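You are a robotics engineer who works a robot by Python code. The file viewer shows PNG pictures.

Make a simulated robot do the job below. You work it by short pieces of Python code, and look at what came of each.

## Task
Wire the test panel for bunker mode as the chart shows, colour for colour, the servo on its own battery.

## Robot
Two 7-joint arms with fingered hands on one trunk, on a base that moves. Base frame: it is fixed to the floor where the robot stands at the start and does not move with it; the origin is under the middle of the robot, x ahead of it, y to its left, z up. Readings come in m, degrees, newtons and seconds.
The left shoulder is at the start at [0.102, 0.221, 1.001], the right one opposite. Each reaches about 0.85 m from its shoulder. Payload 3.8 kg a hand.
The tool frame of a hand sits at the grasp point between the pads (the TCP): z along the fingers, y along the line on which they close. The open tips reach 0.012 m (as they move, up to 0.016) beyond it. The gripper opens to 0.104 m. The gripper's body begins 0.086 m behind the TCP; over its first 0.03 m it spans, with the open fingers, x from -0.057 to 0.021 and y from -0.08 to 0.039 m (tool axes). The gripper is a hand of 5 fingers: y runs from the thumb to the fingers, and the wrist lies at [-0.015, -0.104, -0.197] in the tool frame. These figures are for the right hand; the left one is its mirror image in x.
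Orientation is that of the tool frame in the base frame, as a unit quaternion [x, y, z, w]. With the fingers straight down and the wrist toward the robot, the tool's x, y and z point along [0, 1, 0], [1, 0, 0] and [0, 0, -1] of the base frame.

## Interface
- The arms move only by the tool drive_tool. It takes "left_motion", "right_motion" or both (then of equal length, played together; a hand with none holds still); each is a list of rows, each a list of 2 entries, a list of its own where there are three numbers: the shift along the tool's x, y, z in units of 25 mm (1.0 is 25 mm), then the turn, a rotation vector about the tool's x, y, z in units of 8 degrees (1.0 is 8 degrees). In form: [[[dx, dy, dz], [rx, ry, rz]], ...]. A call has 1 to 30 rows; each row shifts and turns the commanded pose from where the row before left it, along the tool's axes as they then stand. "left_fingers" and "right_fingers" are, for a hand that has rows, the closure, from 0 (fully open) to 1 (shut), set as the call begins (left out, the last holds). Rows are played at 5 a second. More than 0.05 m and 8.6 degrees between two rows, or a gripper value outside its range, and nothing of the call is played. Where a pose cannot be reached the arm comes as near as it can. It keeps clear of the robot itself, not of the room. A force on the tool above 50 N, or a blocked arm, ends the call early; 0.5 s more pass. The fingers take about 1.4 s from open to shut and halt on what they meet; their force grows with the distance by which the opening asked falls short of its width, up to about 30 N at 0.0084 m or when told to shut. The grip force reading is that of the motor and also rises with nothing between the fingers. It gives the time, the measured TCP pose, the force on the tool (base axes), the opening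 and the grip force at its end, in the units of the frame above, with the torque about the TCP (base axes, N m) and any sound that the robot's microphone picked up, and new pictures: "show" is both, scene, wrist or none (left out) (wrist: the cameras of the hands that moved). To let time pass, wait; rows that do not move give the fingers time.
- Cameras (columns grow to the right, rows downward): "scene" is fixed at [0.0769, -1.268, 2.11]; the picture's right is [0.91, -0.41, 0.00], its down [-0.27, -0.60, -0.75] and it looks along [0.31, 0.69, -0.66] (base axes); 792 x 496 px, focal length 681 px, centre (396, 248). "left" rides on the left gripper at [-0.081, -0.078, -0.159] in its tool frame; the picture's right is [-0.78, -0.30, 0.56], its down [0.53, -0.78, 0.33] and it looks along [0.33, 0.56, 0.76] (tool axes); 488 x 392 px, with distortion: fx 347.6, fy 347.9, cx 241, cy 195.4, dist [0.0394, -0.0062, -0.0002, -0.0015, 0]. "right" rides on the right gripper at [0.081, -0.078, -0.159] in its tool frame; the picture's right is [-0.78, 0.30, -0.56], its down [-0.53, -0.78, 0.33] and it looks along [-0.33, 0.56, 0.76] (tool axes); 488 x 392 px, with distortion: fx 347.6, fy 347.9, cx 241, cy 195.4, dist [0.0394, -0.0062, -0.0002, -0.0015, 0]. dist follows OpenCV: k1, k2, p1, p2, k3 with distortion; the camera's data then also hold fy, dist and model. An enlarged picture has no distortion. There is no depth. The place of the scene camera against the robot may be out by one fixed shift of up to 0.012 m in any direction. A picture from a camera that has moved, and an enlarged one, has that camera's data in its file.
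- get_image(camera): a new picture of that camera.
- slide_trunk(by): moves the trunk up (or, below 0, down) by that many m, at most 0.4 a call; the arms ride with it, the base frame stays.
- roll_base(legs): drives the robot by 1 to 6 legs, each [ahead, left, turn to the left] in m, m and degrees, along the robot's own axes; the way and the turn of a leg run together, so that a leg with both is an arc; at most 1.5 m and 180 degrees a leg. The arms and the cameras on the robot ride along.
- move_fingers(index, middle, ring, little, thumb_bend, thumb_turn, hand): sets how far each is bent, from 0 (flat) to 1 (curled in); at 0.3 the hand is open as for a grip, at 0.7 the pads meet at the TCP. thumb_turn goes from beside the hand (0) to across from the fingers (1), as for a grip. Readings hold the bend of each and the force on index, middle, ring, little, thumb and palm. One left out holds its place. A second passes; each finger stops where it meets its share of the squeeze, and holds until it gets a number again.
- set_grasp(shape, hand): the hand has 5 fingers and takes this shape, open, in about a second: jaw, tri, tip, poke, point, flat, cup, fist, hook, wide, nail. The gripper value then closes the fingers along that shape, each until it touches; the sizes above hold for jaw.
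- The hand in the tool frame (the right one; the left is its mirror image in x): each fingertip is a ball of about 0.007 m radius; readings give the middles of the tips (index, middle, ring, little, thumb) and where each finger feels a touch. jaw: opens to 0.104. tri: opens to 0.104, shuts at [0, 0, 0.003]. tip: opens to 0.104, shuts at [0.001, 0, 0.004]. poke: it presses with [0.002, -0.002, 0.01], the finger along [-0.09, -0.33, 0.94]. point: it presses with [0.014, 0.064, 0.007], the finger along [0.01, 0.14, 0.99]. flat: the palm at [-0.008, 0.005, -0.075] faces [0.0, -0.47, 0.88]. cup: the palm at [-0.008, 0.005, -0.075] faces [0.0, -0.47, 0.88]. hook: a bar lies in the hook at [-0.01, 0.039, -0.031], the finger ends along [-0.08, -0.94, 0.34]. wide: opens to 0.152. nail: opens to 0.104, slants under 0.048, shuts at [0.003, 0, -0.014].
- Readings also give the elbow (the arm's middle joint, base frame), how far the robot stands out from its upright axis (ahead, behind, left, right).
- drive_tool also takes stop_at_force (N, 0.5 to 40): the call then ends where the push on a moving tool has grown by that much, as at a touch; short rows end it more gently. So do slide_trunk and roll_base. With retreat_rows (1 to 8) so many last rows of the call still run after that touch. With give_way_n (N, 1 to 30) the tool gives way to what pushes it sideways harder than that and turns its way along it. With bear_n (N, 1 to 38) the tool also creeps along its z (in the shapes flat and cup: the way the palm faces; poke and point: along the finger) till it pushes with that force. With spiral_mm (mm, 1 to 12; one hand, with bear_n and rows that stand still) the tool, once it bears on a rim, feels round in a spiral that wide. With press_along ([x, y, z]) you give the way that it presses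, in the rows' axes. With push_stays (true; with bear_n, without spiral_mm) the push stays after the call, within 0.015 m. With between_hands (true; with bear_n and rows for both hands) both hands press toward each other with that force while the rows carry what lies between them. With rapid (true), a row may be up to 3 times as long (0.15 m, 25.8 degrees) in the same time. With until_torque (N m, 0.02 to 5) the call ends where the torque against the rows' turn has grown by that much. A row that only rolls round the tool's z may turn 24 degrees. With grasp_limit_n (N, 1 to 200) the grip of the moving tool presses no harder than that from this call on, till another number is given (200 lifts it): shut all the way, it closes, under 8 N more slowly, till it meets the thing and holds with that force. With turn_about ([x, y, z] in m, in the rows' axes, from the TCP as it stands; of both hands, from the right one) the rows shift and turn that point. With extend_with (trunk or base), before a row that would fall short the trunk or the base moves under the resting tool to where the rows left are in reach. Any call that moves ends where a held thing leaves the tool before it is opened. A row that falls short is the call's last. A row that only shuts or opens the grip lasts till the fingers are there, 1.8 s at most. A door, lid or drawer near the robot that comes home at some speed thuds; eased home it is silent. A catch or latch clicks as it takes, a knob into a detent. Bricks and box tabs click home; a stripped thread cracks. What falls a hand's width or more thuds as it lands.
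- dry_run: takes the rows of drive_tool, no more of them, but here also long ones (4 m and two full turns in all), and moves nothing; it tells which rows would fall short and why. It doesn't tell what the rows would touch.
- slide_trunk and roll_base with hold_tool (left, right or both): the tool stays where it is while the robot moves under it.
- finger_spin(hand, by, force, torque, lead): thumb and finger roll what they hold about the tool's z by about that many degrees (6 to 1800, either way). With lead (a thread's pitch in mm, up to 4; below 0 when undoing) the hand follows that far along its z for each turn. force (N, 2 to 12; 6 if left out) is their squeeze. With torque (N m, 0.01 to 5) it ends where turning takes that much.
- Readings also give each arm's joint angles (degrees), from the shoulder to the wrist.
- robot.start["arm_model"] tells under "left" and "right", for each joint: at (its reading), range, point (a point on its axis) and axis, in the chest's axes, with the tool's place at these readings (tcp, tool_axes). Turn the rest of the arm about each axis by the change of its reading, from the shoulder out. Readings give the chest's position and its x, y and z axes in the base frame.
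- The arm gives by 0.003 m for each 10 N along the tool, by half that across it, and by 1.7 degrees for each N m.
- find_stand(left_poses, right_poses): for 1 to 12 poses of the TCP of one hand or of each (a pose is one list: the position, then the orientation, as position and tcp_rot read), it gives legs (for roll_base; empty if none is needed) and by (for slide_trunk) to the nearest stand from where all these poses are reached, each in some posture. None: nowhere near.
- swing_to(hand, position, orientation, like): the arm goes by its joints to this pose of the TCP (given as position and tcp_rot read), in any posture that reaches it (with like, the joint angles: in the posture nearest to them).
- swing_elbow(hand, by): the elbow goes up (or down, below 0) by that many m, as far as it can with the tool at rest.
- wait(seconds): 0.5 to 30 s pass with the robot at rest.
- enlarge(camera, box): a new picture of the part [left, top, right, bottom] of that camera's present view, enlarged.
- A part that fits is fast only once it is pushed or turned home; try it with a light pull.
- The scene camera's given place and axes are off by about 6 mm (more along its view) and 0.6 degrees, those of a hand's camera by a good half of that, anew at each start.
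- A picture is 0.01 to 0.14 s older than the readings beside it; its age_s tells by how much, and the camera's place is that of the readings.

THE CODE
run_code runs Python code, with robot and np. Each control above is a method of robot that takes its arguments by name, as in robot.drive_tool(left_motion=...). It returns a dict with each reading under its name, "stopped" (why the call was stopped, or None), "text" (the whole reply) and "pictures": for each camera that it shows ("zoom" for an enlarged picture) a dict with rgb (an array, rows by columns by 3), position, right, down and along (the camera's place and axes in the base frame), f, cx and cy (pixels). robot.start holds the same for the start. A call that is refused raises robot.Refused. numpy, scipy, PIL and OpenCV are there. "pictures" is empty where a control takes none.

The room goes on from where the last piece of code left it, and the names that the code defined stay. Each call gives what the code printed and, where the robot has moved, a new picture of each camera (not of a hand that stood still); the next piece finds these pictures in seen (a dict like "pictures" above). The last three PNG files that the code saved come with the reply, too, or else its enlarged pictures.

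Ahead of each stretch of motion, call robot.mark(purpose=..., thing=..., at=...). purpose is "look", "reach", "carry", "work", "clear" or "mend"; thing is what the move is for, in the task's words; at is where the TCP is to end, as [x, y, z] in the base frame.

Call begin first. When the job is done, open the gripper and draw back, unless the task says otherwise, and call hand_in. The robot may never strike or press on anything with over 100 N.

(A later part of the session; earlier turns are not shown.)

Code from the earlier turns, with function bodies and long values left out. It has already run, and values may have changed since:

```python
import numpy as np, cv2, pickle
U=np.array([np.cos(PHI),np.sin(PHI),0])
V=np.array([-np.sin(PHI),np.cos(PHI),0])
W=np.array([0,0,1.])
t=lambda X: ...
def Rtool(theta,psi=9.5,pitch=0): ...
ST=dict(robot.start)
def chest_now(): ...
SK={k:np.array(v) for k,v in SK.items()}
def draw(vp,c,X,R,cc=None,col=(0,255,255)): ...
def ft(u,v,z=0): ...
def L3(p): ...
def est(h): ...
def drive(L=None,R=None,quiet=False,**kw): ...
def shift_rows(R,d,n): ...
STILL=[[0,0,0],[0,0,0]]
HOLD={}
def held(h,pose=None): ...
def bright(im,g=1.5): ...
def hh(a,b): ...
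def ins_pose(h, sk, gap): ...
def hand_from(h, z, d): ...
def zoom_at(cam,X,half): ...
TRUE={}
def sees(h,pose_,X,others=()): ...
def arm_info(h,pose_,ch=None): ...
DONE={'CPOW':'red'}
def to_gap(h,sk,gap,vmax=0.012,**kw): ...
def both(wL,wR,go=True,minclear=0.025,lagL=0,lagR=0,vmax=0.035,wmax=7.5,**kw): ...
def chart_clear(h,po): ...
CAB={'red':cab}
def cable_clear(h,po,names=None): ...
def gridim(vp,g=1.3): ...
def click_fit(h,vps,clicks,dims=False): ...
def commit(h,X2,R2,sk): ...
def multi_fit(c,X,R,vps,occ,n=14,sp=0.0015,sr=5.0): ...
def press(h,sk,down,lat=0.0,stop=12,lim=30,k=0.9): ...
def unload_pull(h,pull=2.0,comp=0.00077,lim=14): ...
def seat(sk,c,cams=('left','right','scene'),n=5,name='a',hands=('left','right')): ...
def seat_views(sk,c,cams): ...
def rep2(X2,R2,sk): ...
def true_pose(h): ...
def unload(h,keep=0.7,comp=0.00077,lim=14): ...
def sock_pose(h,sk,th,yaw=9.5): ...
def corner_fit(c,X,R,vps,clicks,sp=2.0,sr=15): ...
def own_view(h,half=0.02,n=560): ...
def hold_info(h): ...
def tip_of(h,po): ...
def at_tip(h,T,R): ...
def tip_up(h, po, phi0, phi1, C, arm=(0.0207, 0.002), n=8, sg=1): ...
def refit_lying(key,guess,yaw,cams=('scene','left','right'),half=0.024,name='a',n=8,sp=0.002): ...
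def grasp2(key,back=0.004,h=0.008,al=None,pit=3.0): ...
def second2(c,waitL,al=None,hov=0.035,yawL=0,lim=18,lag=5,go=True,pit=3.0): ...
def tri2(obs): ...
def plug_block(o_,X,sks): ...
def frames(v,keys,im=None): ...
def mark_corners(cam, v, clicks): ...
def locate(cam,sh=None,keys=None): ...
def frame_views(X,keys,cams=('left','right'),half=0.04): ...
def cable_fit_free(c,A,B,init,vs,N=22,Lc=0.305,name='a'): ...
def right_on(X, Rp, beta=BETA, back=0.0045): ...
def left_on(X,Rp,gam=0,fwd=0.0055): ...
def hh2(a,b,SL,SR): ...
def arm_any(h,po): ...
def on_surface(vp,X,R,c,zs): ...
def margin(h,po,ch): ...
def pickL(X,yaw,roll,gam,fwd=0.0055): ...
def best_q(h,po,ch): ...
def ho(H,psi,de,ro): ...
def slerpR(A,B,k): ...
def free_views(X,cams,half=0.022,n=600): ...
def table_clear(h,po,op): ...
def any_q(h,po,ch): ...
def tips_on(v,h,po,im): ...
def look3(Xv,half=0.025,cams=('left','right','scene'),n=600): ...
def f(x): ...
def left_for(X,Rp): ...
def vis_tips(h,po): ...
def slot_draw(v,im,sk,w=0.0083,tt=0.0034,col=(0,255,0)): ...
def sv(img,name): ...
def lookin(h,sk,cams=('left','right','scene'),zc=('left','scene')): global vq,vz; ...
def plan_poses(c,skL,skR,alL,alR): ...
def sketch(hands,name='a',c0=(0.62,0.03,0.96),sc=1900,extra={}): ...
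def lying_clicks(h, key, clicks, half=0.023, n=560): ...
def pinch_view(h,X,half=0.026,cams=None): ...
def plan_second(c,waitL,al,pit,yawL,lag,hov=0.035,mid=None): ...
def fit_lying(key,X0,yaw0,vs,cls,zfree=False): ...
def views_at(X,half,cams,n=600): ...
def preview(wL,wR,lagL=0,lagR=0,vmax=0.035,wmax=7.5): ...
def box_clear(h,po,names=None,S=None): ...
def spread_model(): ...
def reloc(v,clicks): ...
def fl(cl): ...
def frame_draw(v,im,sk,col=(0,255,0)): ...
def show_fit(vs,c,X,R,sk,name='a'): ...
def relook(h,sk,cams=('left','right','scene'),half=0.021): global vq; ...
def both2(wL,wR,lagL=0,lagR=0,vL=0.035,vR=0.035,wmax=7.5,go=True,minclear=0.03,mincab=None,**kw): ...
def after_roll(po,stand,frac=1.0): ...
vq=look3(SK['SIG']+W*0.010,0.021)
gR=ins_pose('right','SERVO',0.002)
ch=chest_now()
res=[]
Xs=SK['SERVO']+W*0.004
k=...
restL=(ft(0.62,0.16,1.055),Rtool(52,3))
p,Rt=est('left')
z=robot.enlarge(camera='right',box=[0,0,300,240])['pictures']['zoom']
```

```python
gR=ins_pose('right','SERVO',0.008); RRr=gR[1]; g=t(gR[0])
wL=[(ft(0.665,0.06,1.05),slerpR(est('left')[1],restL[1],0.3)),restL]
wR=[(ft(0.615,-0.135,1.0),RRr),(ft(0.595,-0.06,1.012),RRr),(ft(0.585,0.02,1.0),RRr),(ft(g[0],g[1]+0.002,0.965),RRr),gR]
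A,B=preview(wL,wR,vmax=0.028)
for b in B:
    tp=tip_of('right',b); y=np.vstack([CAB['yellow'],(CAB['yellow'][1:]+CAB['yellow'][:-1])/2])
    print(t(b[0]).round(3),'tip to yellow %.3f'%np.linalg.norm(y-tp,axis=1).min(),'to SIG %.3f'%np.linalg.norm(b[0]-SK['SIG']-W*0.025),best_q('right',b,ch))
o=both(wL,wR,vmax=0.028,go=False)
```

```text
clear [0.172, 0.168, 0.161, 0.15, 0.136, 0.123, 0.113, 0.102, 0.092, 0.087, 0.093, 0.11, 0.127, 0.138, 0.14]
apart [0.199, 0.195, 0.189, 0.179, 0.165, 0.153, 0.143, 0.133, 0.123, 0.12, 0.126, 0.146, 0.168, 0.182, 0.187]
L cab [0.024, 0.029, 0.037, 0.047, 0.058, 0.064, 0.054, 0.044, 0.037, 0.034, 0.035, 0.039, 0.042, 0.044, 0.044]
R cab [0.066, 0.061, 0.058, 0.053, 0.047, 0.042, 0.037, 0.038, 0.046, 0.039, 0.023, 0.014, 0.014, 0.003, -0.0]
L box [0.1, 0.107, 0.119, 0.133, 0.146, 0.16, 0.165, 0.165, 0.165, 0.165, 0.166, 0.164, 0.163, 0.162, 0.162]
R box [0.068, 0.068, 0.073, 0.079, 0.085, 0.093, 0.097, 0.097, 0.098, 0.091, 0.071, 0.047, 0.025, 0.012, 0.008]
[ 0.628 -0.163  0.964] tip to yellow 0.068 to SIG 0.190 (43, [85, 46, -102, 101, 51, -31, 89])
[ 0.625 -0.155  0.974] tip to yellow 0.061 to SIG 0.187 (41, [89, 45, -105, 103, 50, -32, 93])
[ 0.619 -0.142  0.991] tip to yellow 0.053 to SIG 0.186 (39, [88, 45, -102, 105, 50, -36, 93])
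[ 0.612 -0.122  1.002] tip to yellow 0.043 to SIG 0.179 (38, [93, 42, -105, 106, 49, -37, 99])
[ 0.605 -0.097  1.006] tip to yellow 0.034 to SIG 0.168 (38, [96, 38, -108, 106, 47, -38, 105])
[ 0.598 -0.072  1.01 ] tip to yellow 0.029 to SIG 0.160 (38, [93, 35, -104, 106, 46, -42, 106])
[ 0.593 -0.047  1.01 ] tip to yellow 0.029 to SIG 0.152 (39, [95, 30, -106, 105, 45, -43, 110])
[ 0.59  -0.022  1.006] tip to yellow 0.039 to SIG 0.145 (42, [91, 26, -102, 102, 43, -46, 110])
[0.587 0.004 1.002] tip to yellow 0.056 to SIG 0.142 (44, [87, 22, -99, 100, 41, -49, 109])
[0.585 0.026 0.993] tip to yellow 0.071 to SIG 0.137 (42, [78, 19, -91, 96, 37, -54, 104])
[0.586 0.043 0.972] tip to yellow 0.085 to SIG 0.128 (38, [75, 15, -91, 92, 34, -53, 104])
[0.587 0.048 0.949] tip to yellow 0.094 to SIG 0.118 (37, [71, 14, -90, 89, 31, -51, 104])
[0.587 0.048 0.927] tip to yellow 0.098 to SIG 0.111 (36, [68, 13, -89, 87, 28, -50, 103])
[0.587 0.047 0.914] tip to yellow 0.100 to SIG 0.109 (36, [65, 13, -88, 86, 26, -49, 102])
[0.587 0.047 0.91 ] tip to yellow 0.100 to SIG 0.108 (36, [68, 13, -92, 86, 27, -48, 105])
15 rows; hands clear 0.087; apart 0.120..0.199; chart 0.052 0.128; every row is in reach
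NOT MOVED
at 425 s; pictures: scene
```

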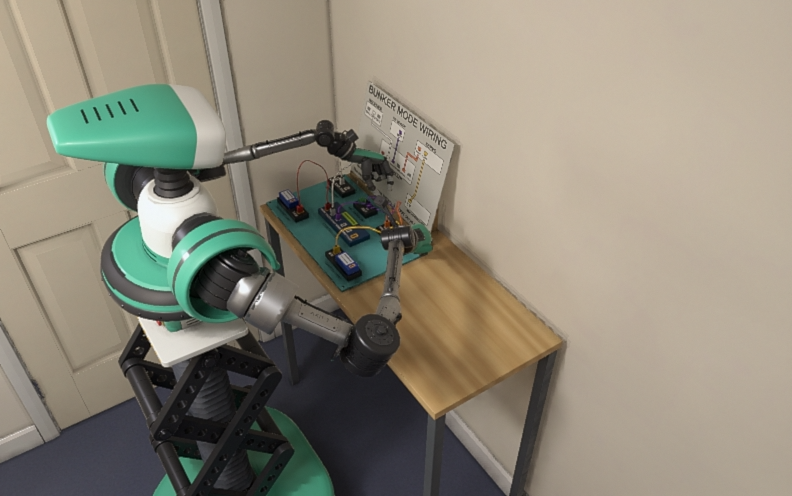

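```python
gR=ins_pose('right','SERVO',0.011); wR[-1]=gR
robot.mark(purpose='carry',thing='orange plug to the controller SERVO socket',at=L3(gR[0]))
o=both(wL,wR,vmax=0.025)
SKIP={'SERVO'}
```

```text
17 rows; hands clear 0.087; apart 0.119..0.199; chart 0.052 0.129; every row is in reach
t 429.3 stopped None
  left p [0.5848, 0.2599, 1.0541] F [-0.4, -0.6, -0.6] T [-0.02, 0.03, -0.04] w 0.0283 gf 0.1 ff [0.1, 0.1, 0.1, 0.0, 0.0, 0.1]
     q [28.8, 55.7, -14.1, 86.1, 104.4, -62.5, 9.8] elbow(t) [0.21 0.33 1.11] tips [0.0001, 0.021, 0.0042] [0.0001, -0.022, 0.0032]
  right p [0.5703, 0.1446, 0.9108] F [0.4, 0.1, -0.4] T [-0.01, -0.03, 0.02] w 0.0048 gf 5.5 ff [6.1, 0.1, 0.0, 0.0, 6.1, 0.1]
     q [53.7, 11.2, -75.3, 85.9, 20.8, -53.0, 90.7] elbow(t) [ 0.34 -0.37  1.07] tips [0.001, 0.0097, 0.0052] [0.0002, -0.014, 0.0029]
  extra {'right_touch': [[0.0012, 0.0054, 0.0053], None, None, None, [0.0005, -0.0066, 0.0028]], "left joints allow a turn about the tool's z of": [80.0, -130.0], "right joints allow a turn about the tool's z of": [90.0, -120.0]}
at 429 s; pictures: scene, right, left
```

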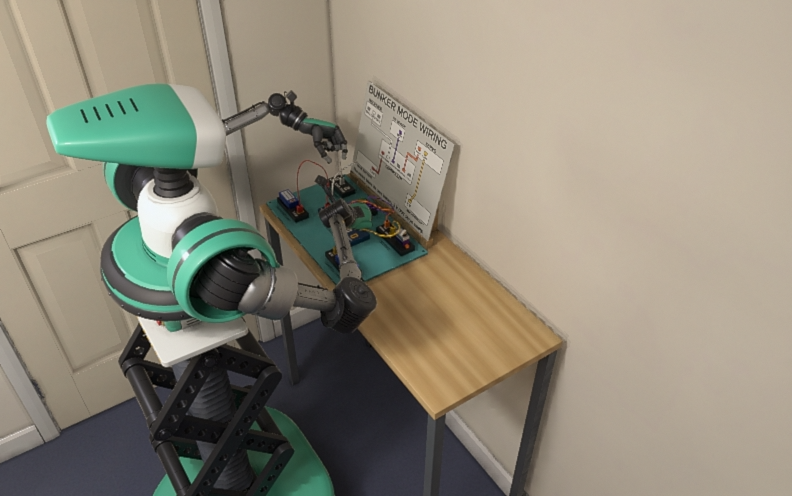

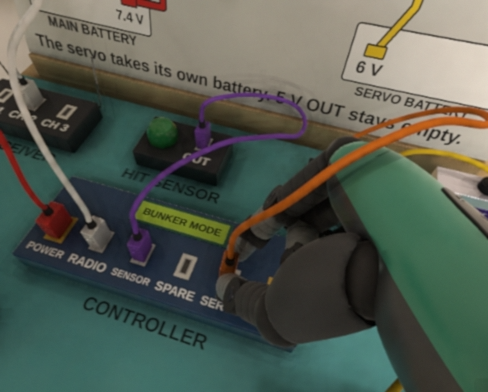

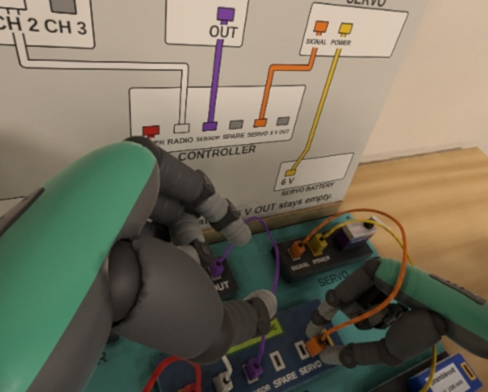

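```python
relook('right','SERVO',cams=('left','right'),half=0.024)
z=zoom_at('left',SK['SERVO']+W*0.04+U*0.04-V*0.05,0.12); sv(bright(z['rgb'],1.3),'b')
z=zoom_at('scene',SK['SERVO']+W*0.04+U*0.03-V*0.03,0.13); sv(bright(z['rgb'],1.3),'c')
```

```text
left located on ['SPARE'] shift [-0.4 -1.   0.4] turn [-0.   -0.05  0.02] res [0.1]
right located on ['CH3', 'SPARE'] shift [-0.5 -0.2 -0.7] turn [ 0.03 -0.03 -0.03] res [0.1 0.2]
tip-socket (u,v,z) mm [-0.16  1.12 10.2 ] axis lean (u,v) deg [ 0.1 -0.1] yaw 0.1 hand vs reading [-0.4 -0.4 -0.2]
at 429 s; pictures: a.png, b.png, c.png
```

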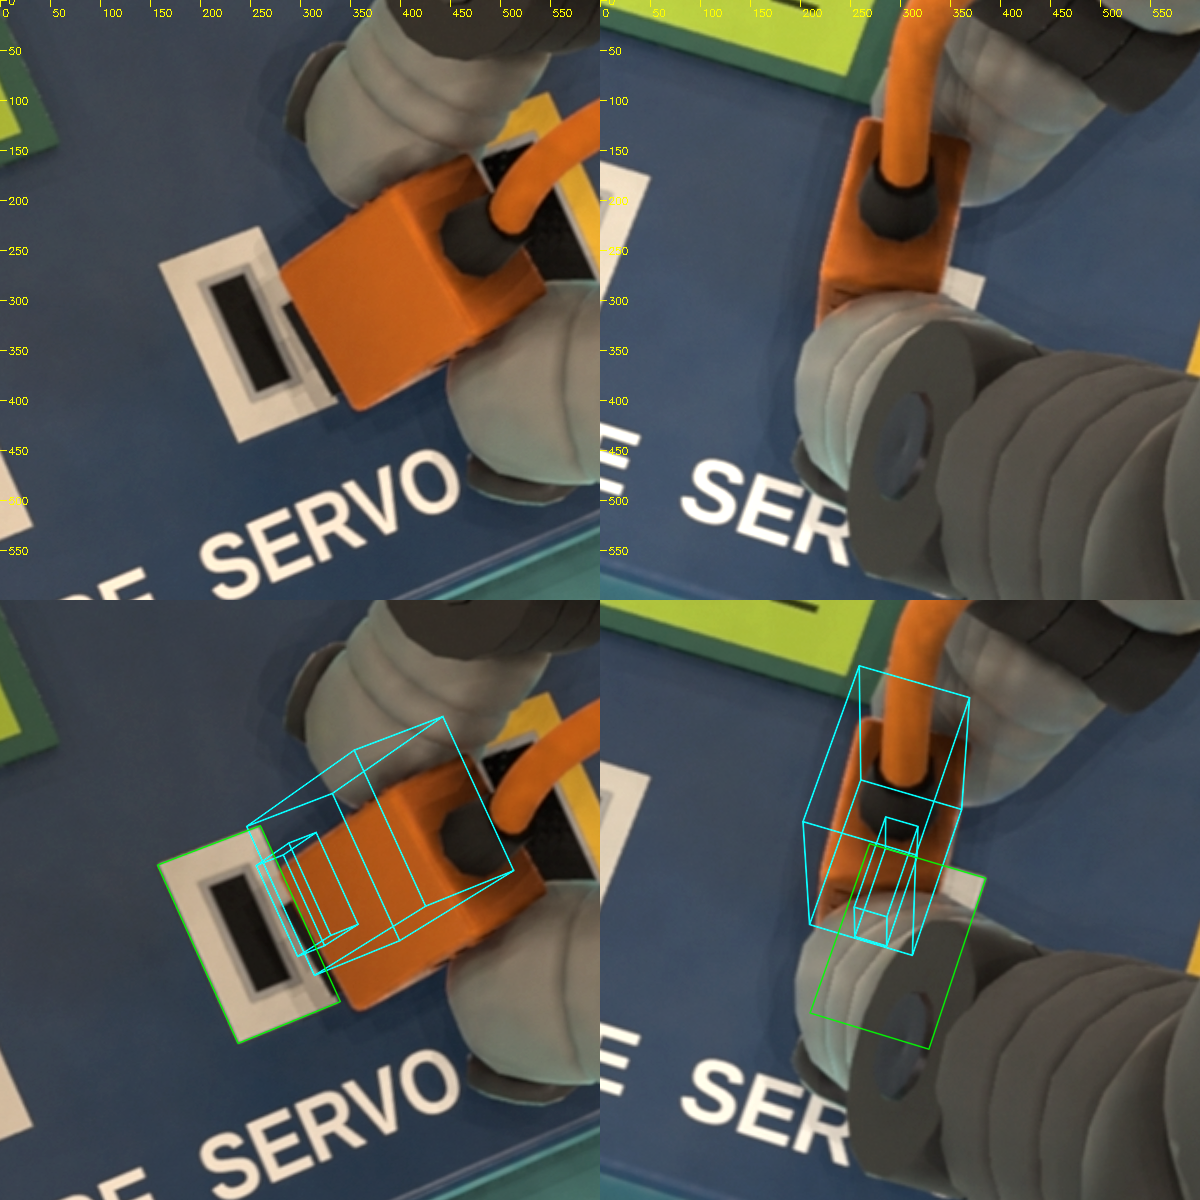

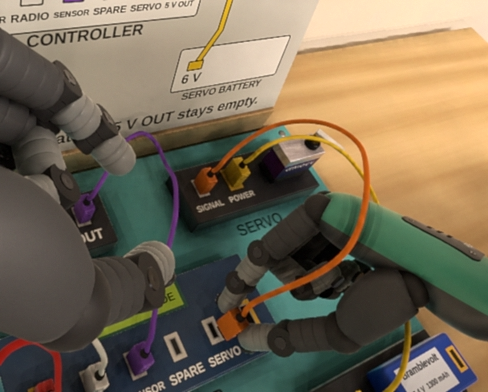

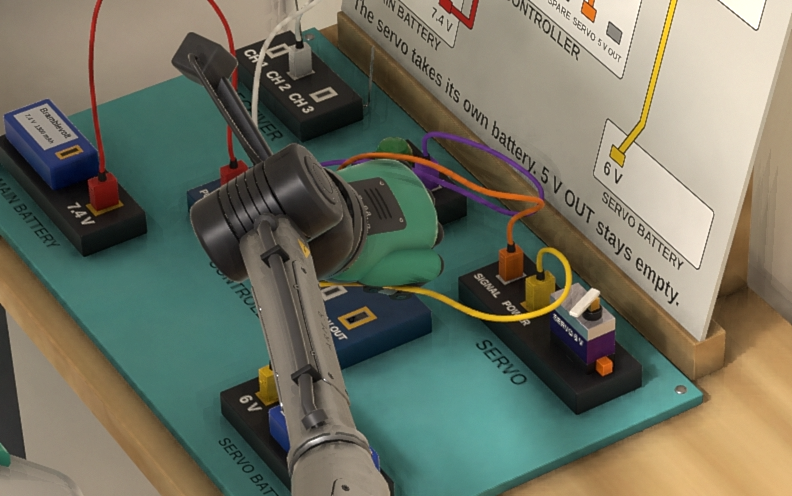

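```python
reloc(vq[0],{('SERVO',1,1):(158,264),('SERVO',1,-1):(260,226),('SERVO',-1,1):(239,442),('SERVO',-1,-1):(338,403)})
reloc(vq[1],{('SERVO',1,-1):(386,278)})
TRUE['right']=hand_from('right',vq[1]['z'],vq[1]['d'])
X2,R2,D=click_fit('right',vq,fl([{'T++':(393,187),'T+-':(469,153),'T--':(548,290),'T-+':(477,337),'B++':(278,272),'B-+':(357,412),'N++':(282,305),'N-+':(328,398)},{'T++':(259,115),'T+-':(372,143),'T-+':(220,268)}]))
commit('right',X2,R2,'SERVO'); hold_info('right')
c,X,R=held('right',TRUE['right']); show_fit(vq,c,X,R,'SERVO','a')
p,Rt=TRUE['right']
for i in (0,4):
    print('touch in plug (u,v,z)',(t(p+Rt@np.array(ST['right_touch'][i])-X)*1e3).round(1),'tip',(t(p+Rt@np.array(ST['right_fingertips'][i])-X)*1e3).round(1))
```

```text
left located on ['SPARE', 'c', 'c', 'c', 'c'] shift [-0.5 -0.9  0.6] turn [-0.   -0.06  0.03] res [0.2 0.7 0.2 1.  1.4]
right located on ['CH3', 'SPARE', 'c'] shift [-0.5 -0.2 -0.7] turn [ 0.03 -0.03 -0.03] res [0.1 0.1 0.1]
click rms mm 0.19 
tip-socket (u,v,z) mm [-4.12  0.62 10.67] axis lean (u,v) deg [-1.3  2.7] yaw 4.8 hand vs reading [-0.4 -0.4 -0.2]
right axis from tool z -30.8 deg, toward y -1.4; width skew x 3.5 z 3.6; pinch in plug (mm) [-5.1  1.9  3.4]
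touch in plug (u,v,z) [ 8.7 -1.5  4.2] tip [13.  -1.8  4.2]
touch in plug (u,v,z) [-3.3 -3.5  5.9] tip [-10.7  -3.6   5.6]
at 429 s; pictures: a.png
```

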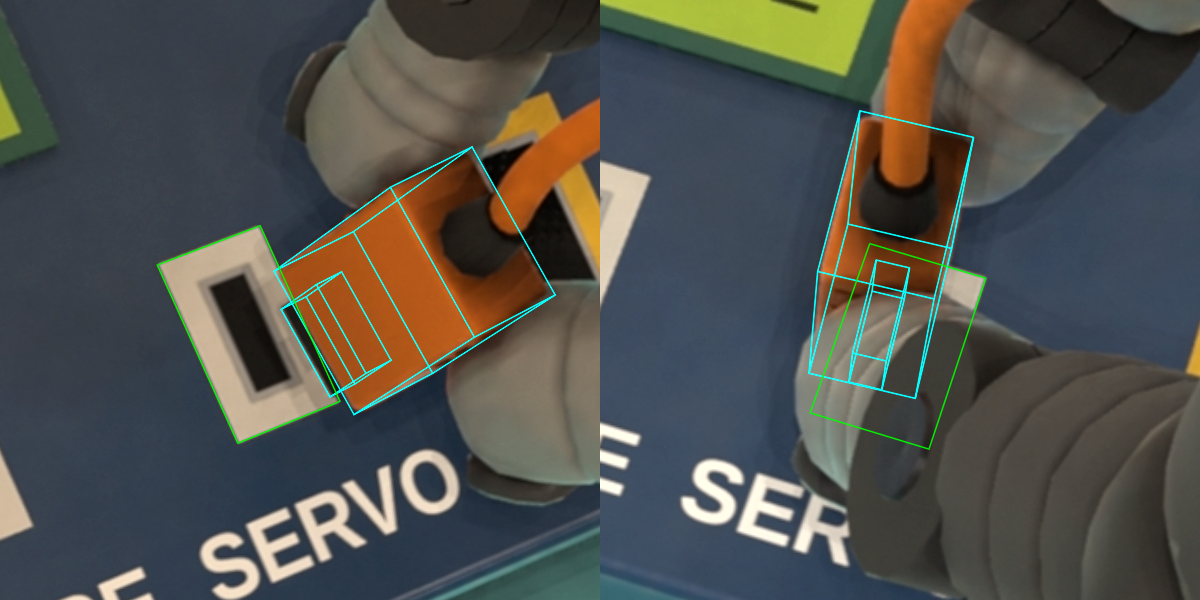

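```python
o=to_gap('right','SERVO',0.0016,vmax=0.004,stop_at_force=4)
relook('right','SERVO',cams=('left','right'),half=0.021)
vz=look3(SK['SERVO']+W*0.002,0.010,cams=('left',),n=800); sv(np.hstack([gridim(v,1.6) for v in vz]),'b')
```

```text
t 430.8 stopped None
  right p [0.5749, 0.1447, 0.9029] F [-0.3, 0.0, 0.1] T [-0.02, -0.01, -0.01] w 0.0022 gf 5.6 ff [6.3, 0.0, 0.0, 0.0, 6.4, 0.0]
     q [52.8, 8.3, -75.6, 84.3, 15.0, -58.4, 95.1] elbow(t) [ 0.34 -0.36  1.07] tips [0.0015, 0.0111, 0.005] [0.001, -0.0124, 0.0047]
  extra {'right_touch': [[0.0005, 0.0062, 0.0056], None, None, None, [0.0008, -0.007, 0.0045]], "right joints allow a turn about the tool's z of": [80.0, -130.0]}
left located on ['SPARE'] shift [-0.4 -0.9  0.4] turn [-0.   -0.05  0.02] res [0.1]
right located on ['CH3', 'SPARE'] shift [ 0.2 -0.5 -0.1] turn [ 0.   -0.01  0.02] res [0.1 0.1]
tip-socket (u,v,z) mm [ 0.13 -0.23  2.38] axis lean (u,v) deg [-0.4 -0. ] yaw -0.1 hand vs reading [-0.1 -0.3  0.2]
left located on ['SPARE'] shift [-0.4 -0.9  0.4] turn [-0.   -0.05  0.02] res [0.1]
at 431 s; pictures: scene, right, a.png, b.png
```

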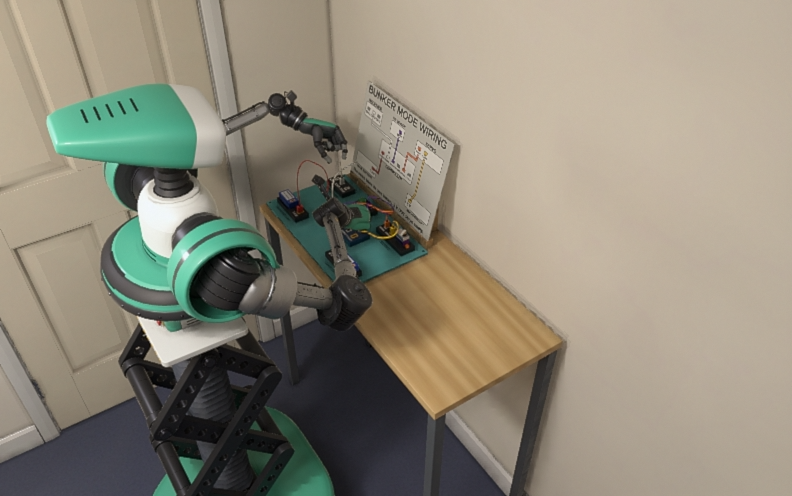

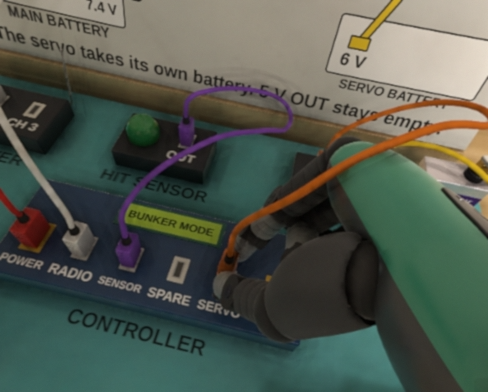

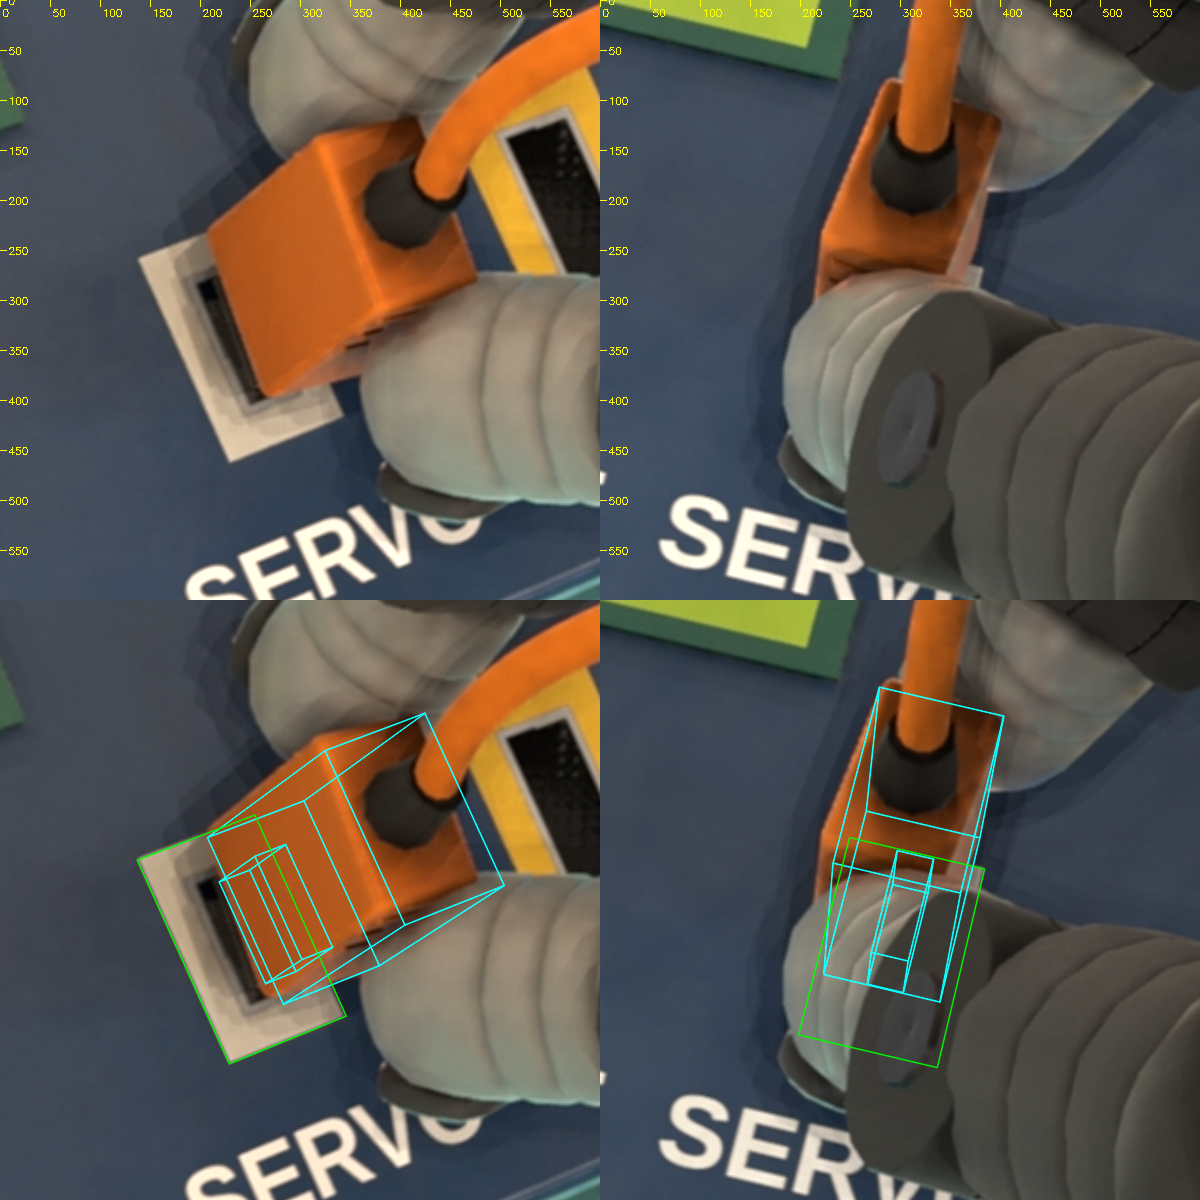

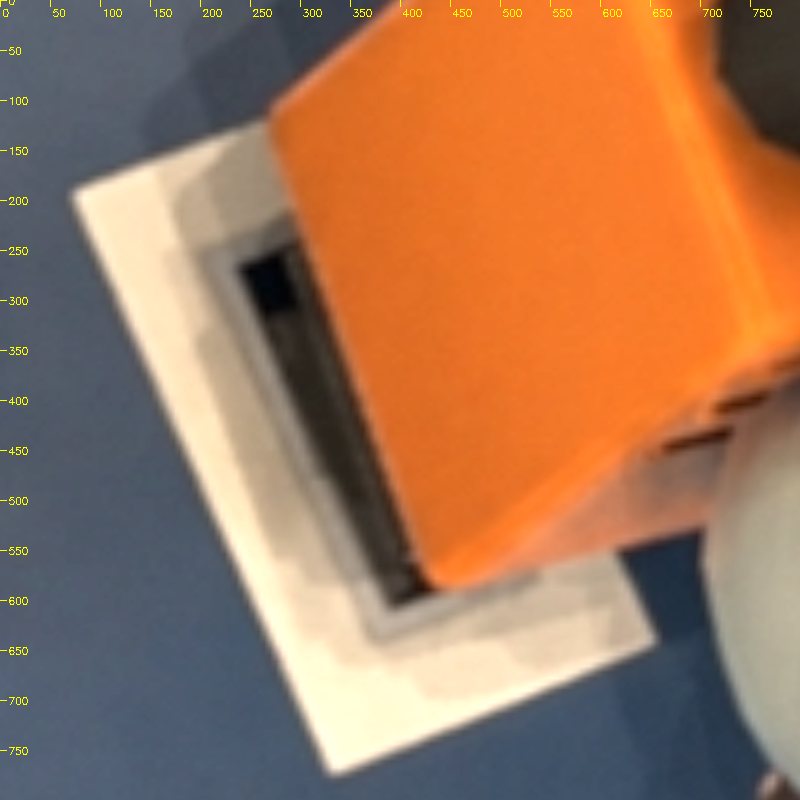

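```python
clk={('SERVO',1,1):(137,258),('SERVO',-1,1):(229,463),('SERVO',-1,-1):(344,415)}
reloc(vq[0],clk); reloc(vq[1],{('SERVO',1,-1):(384,268)})
vz=look3(SK['SERVO']+W*0.002,0.010,cams=('left',),n=800)
TRUE['right']=hand_from('right',vq[1]['z'],vq[1]['d'])
cl=fl([{'T++':(315,135),'T+-':(419,114),'T--':(479,279),'T-+':(383,316),'B++':(206,232),'B-+':(266,399)},{'T++':(288,76),'T+-':(404,121),'T-+':(221,232),'T--':(345,277)}])
X2,R2,D=click_fit('right',vq,cl)
commit('right',X2,R2,'SERVO'); hold_info('right')
c,X,R=held('right',TRUE['right']); show_fit(vq,c,X,R,'SERVO','a')
sv(np.hstack([gridim(vz[0],1.9),slot_draw(vz[0],bright(draw(vz[0],c,X,R),1.9),'SERVO',0.0086,0.0032,(0,255,0))]),'b')
p,Rt=TRUE['right']
for i in (0,4):
    print('touch in plug (u,v,z)',(t(p+Rt@np.array(ST['right_touch'][i])-X)*1e3).round(1),'tip',(t(p+Rt@np.array(ST['right_fingertips'][i])-X)*1e3).round(1))
```

```text
left located on ['SPARE', 'c', 'c', 'c'] shift [-0.3 -0.9  0.5] turn [ 0.   -0.07  0.01] res [0.6 0.7 0.1 0.8]
right located on ['CH3', 'SPARE', 'c'] shift [ 0.2 -0.5 -0. ] turn [ 0.01 -0.01  0.02] res [0.1 0.3 0.4]
left located on ['SPARE', 'c', 'c', 'c'] shift [-0.3 -0.9  0.5] turn [ 0.   -0.07  0.01] res [0.6 0.7 0.1 0.8]
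click rms mm 0.21 
tip-socket (u,v,z) mm [-0.14  0.45  2.16] axis lean (u,v) deg [-3.2  0.3] yaw -6.7 hand vs reading [-0.1 -0.4  0.3]
right axis from tool z -30.7 deg, toward y -4.1; width skew x -3.6 z 2.7; pinch in plug (mm) [-5.5  1.6  3.8]
touch in plug (u,v,z) [ 8.7 -3.2  4.1] tip [13.6 -3.1  5.2]
touch in plug (u,v,z) [-4.5 -2.3  5. ] tip [-9.8 -1.6  4.8]
at 431 s; pictures: a.png, b.png
```

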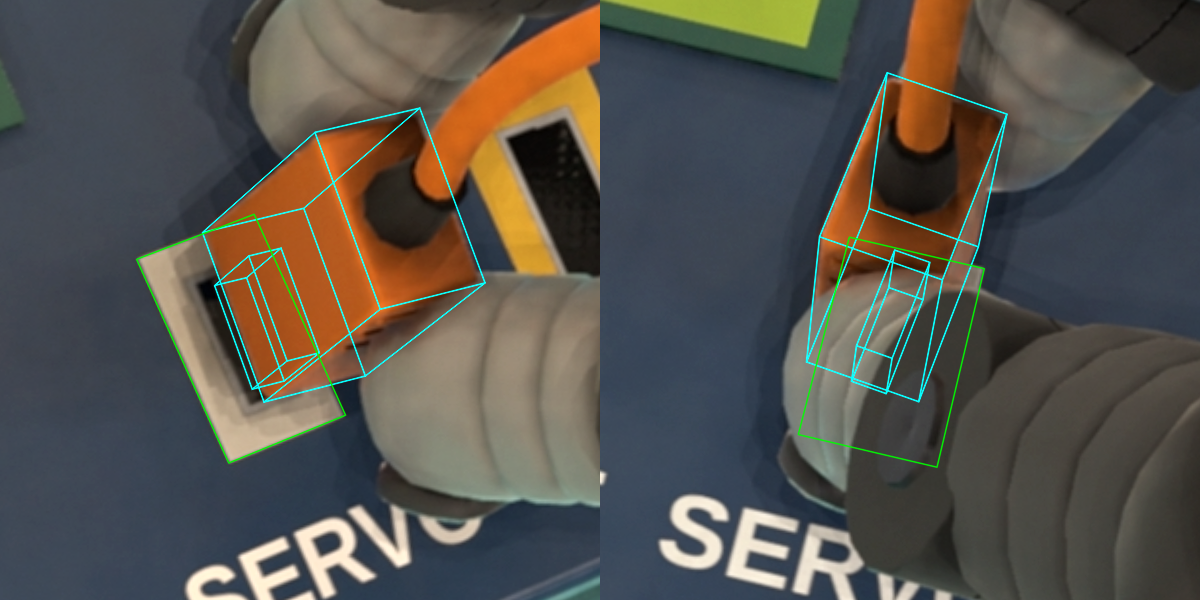

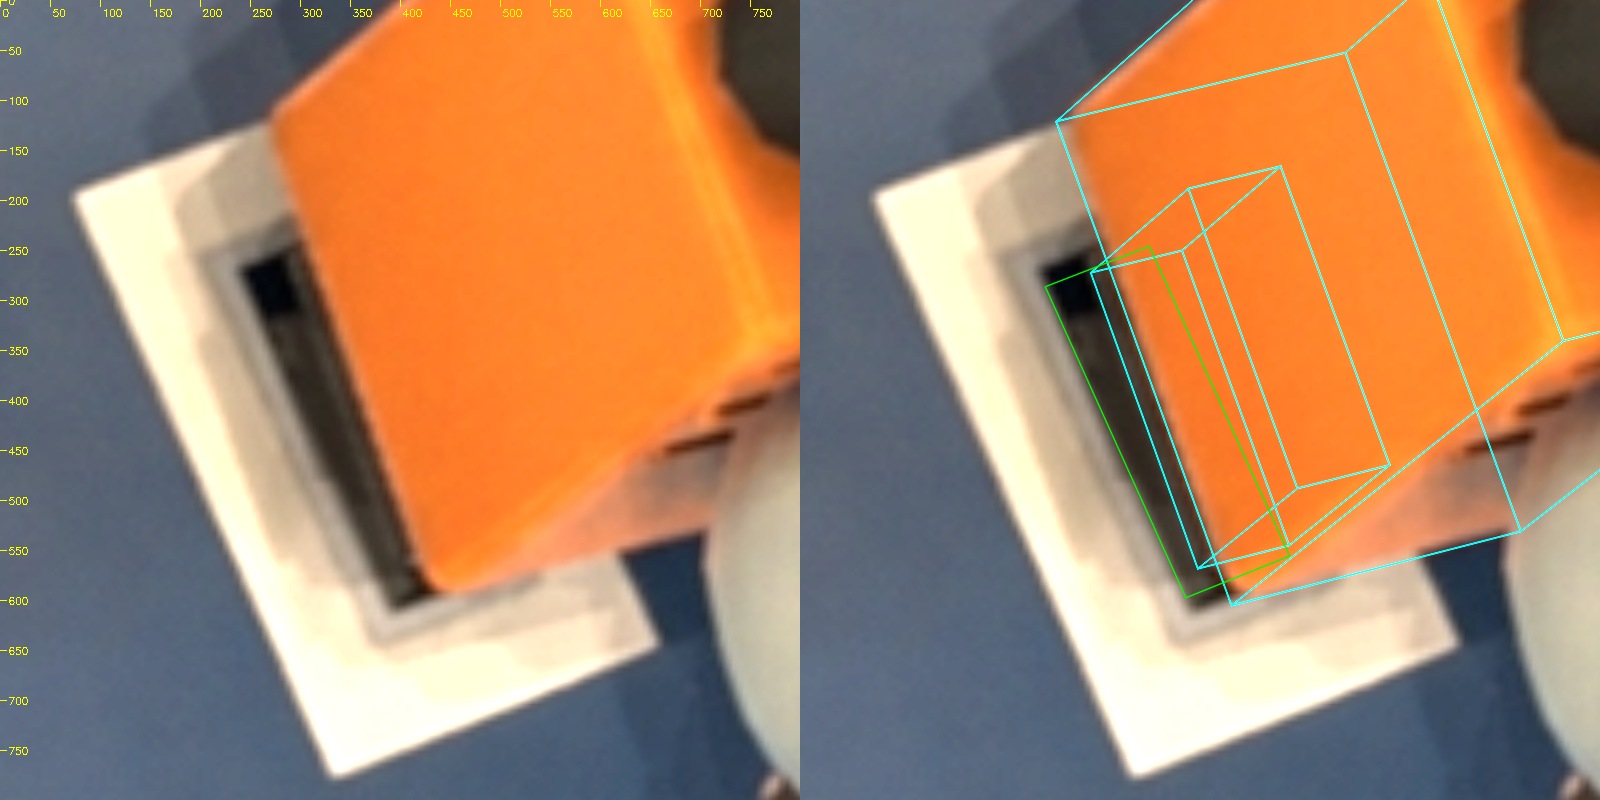

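```python
X2,R2,D=click_fit('right',vq+vz,cl+fl([{'B++':(266,112),'B-+':(434,598),'N++':(283,252),'N-+':(405,560)}]))
commit('right',X2,R2,'SERVO'); hold_info('right')
o=to_gap('right','SERVO',0.0012,vmax=0.004,stop_at_force=4)
relook('right','SERVO',cams=('left','right'),half=0.021)
vz=look3(SK['SERVO']+W*0.002,0.010,cams=('left',),n=800); sv(np.hstack([gridim(v,1.8) for v in vz]),'b')
```

```text
click rms mm 0.20 
tip-socket (u,v,z) mm [0.08 0.36 2.14] axis lean (u,v) deg [-2.7  0.1] yaw -6.5 hand vs reading [-0.1 -0.4  0.3]
right axis from tool z -30.8 deg, toward y -3.6; width skew x -3.1 z 2.3; pinch in plug (mm) [-5.5  1.5  3.8]
t 432.0 stopped None
  right p [0.5729, 0.1438, 0.9021] F [-0.4, -0.1, 0.1] T [0.03, 0.01, 0.0] w 0.0022 gf 5.4 ff [6.4, 0.0, 0.0, 0.1, 6.7, 0.1]
     q [53.3, 10.8, -76.8, 85.1, 16.3, -51.8, 90.0] elbow(t) [ 0.34 -0.37  1.07] tips [0.0015, 0.0111, 0.005] [0.0016, -0.0123, 0.0027]
  extra {'right_touch': [[0.0007, 0.0061, 0.0052], None, None, None, [0.0004, -0.0072, 0.0038]], "right joints allow a turn about the tool's z of": [80.0, -120.0]}
left located on ['SPARE'] shift [-0.4 -0.9  0.4] turn [-0.   -0.05  0.02] res [0.1]
right located on ['CH3', 'SPARE'] shift [-0.6 -0.2  0.8] turn [-0.03  0.03  0.  ] res [0.1 0.2]
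tip-socket (u,v,z) mm [ 0.18 -0.49  0.78] axis lean (u,v) deg [0.4 0.1] yaw 0.0 hand vs reading [-0.2 -0.   0.8]
left located on ['SPARE'] shift [-0.4 -0.9  0.4] turn [-0.   -0.05  0.02] res [0.1]
at 432 s; pictures: scene, right, a.png, b.png
```

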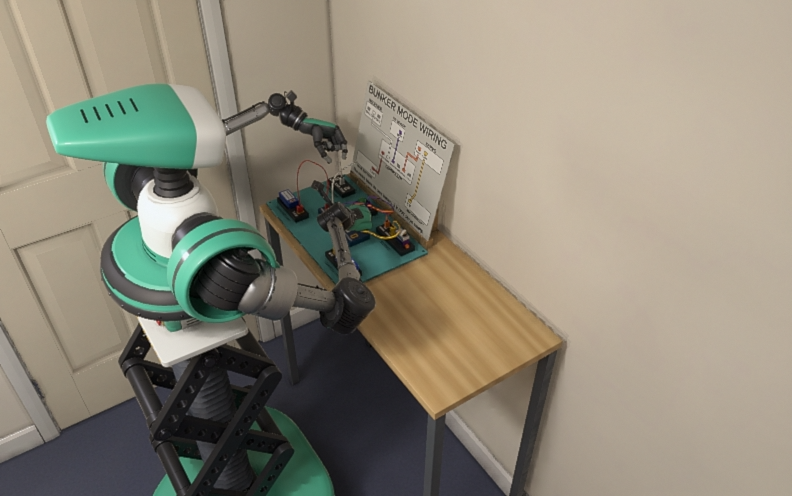

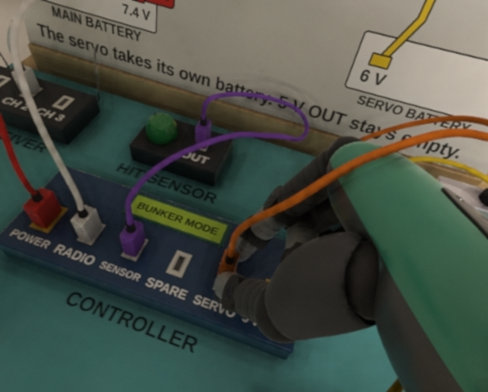

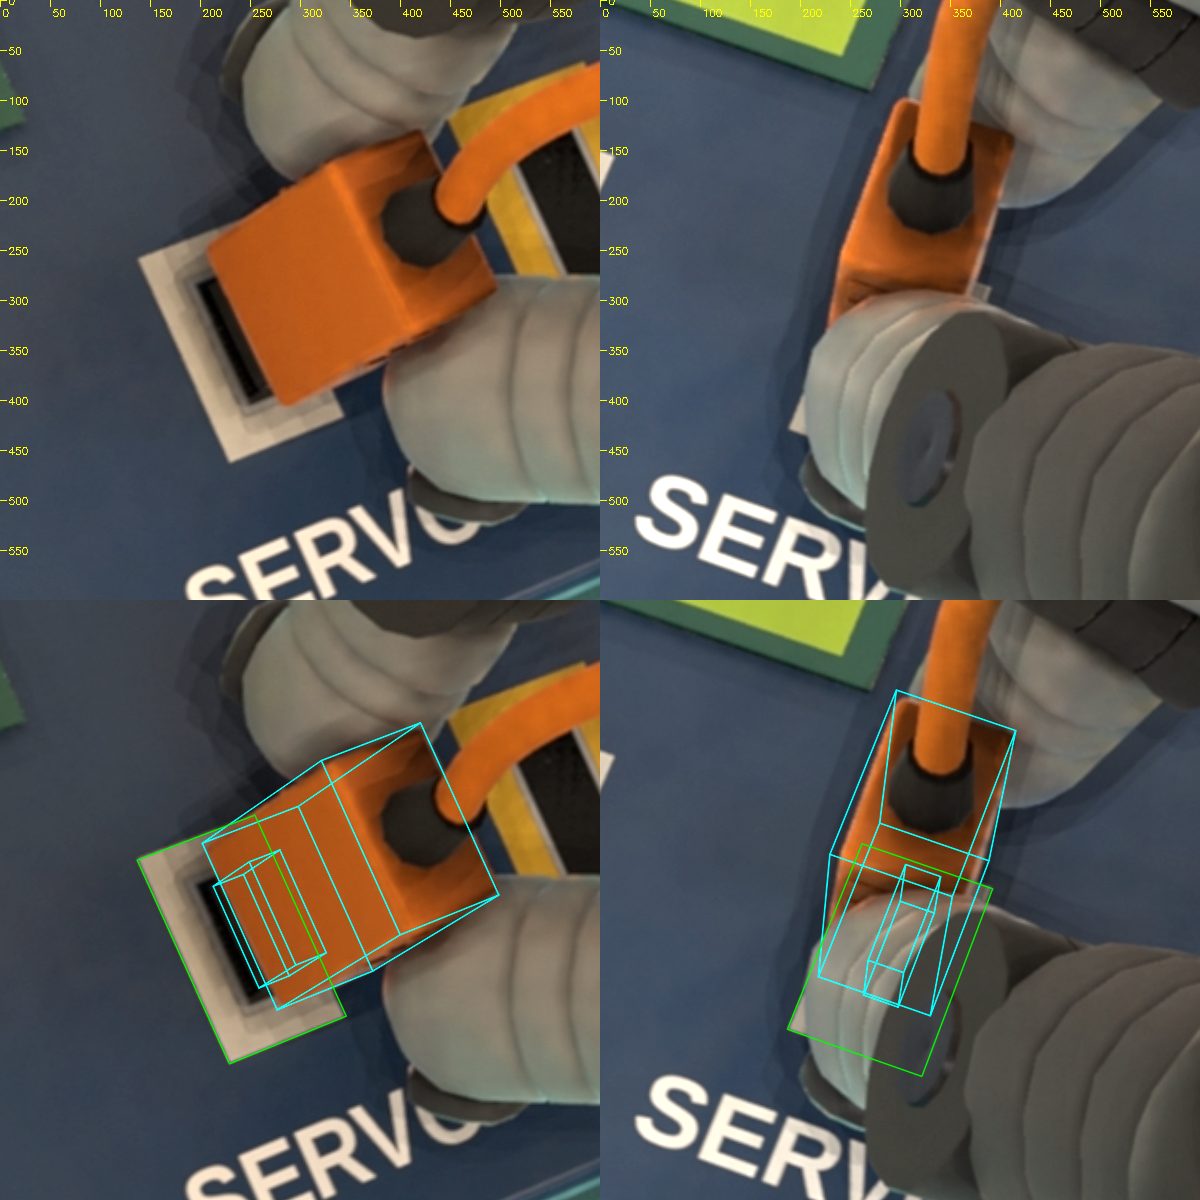

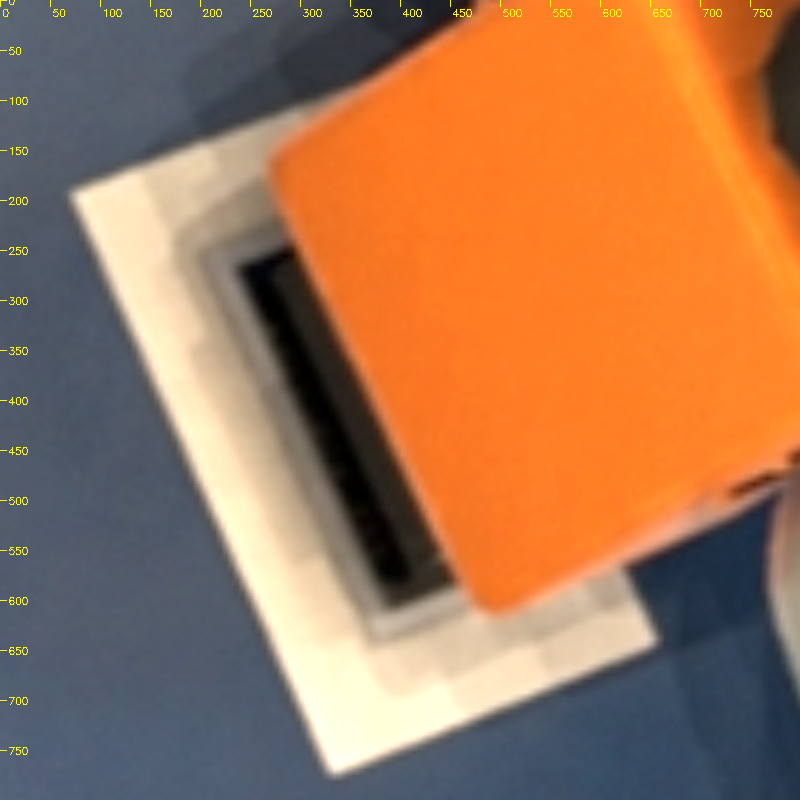

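```python
reloc(vq[0],clk); reloc(vq[1],{('SERVO',1,-1):(392,287),('SERVO',-1,1):(188,430)})
vz=look3(SK['SERVO']+W*0.002,0.010,cams=('left',),n=800)
TRUE['right']=hand_from('right',vq[1]['z'],vq[1]['d'])
cl=fl([{'T++':(330,160),'T+-':(421,128),'T--':(498,288),'T-+':(410,333),'B++':(205,249),'B-+':(284,408)},{'T++':(300,95),'T+-':(417,133),'T-+':(238,262),'T--':(362,298)},{'B++':(264,168),'B-+':(488,625),'N++':(273,275),'N-+':(423,573)}])
X2,R2,D=click_fit('right',vq+vz,cl)
commit('right',X2,R2,'SERVO'); hold_info('right')
c,X,R=held('right',TRUE['right']); show_fit(vq,c,X,R,'SERVO','a')
sv(np.hstack([gridim(vz[0],2.2),slot_draw(vz[0],bright(draw(vz[0],c,X,R),1.9),'SERVO',0.0086,0.0032,(0,255,0))]),'b')
```

```text
left located on ['SPARE', 'c', 'c', 'c'] shift [-0.3 -0.8  0.5] turn [ 0.01 -0.07  0.  ] res [0.6 0.7 0.1 0.8]
right located on ['CH3', 'SPARE', 'c', 'c'] shift [-0.6 -0.2  0.9] turn [-0.02  0.03 -0.  ] res [0.2 0.1 0.8 0.6]
left located on ['SPARE', 'c', 'c', 'c'] shift [-0.3 -0.8  0.5] turn [ 0.01 -0.07  0.  ] res [0.6 0.7 0.1 0.8]
click rms mm 0.13 
tip-socket (u,v,z) mm [-0.01 -0.27  0.89] axis lean (u,v) deg [0.3 1.6] yaw 2.1 hand vs reading [-0.2 -0.   0.8]
right axis from tool z -29.4 deg, toward y -3.6; width skew x -1.4 z 3.4; pinch in plug (mm) [-5.5  1.5  3.5]
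at 432 s; pictures: a.png, b.png
```

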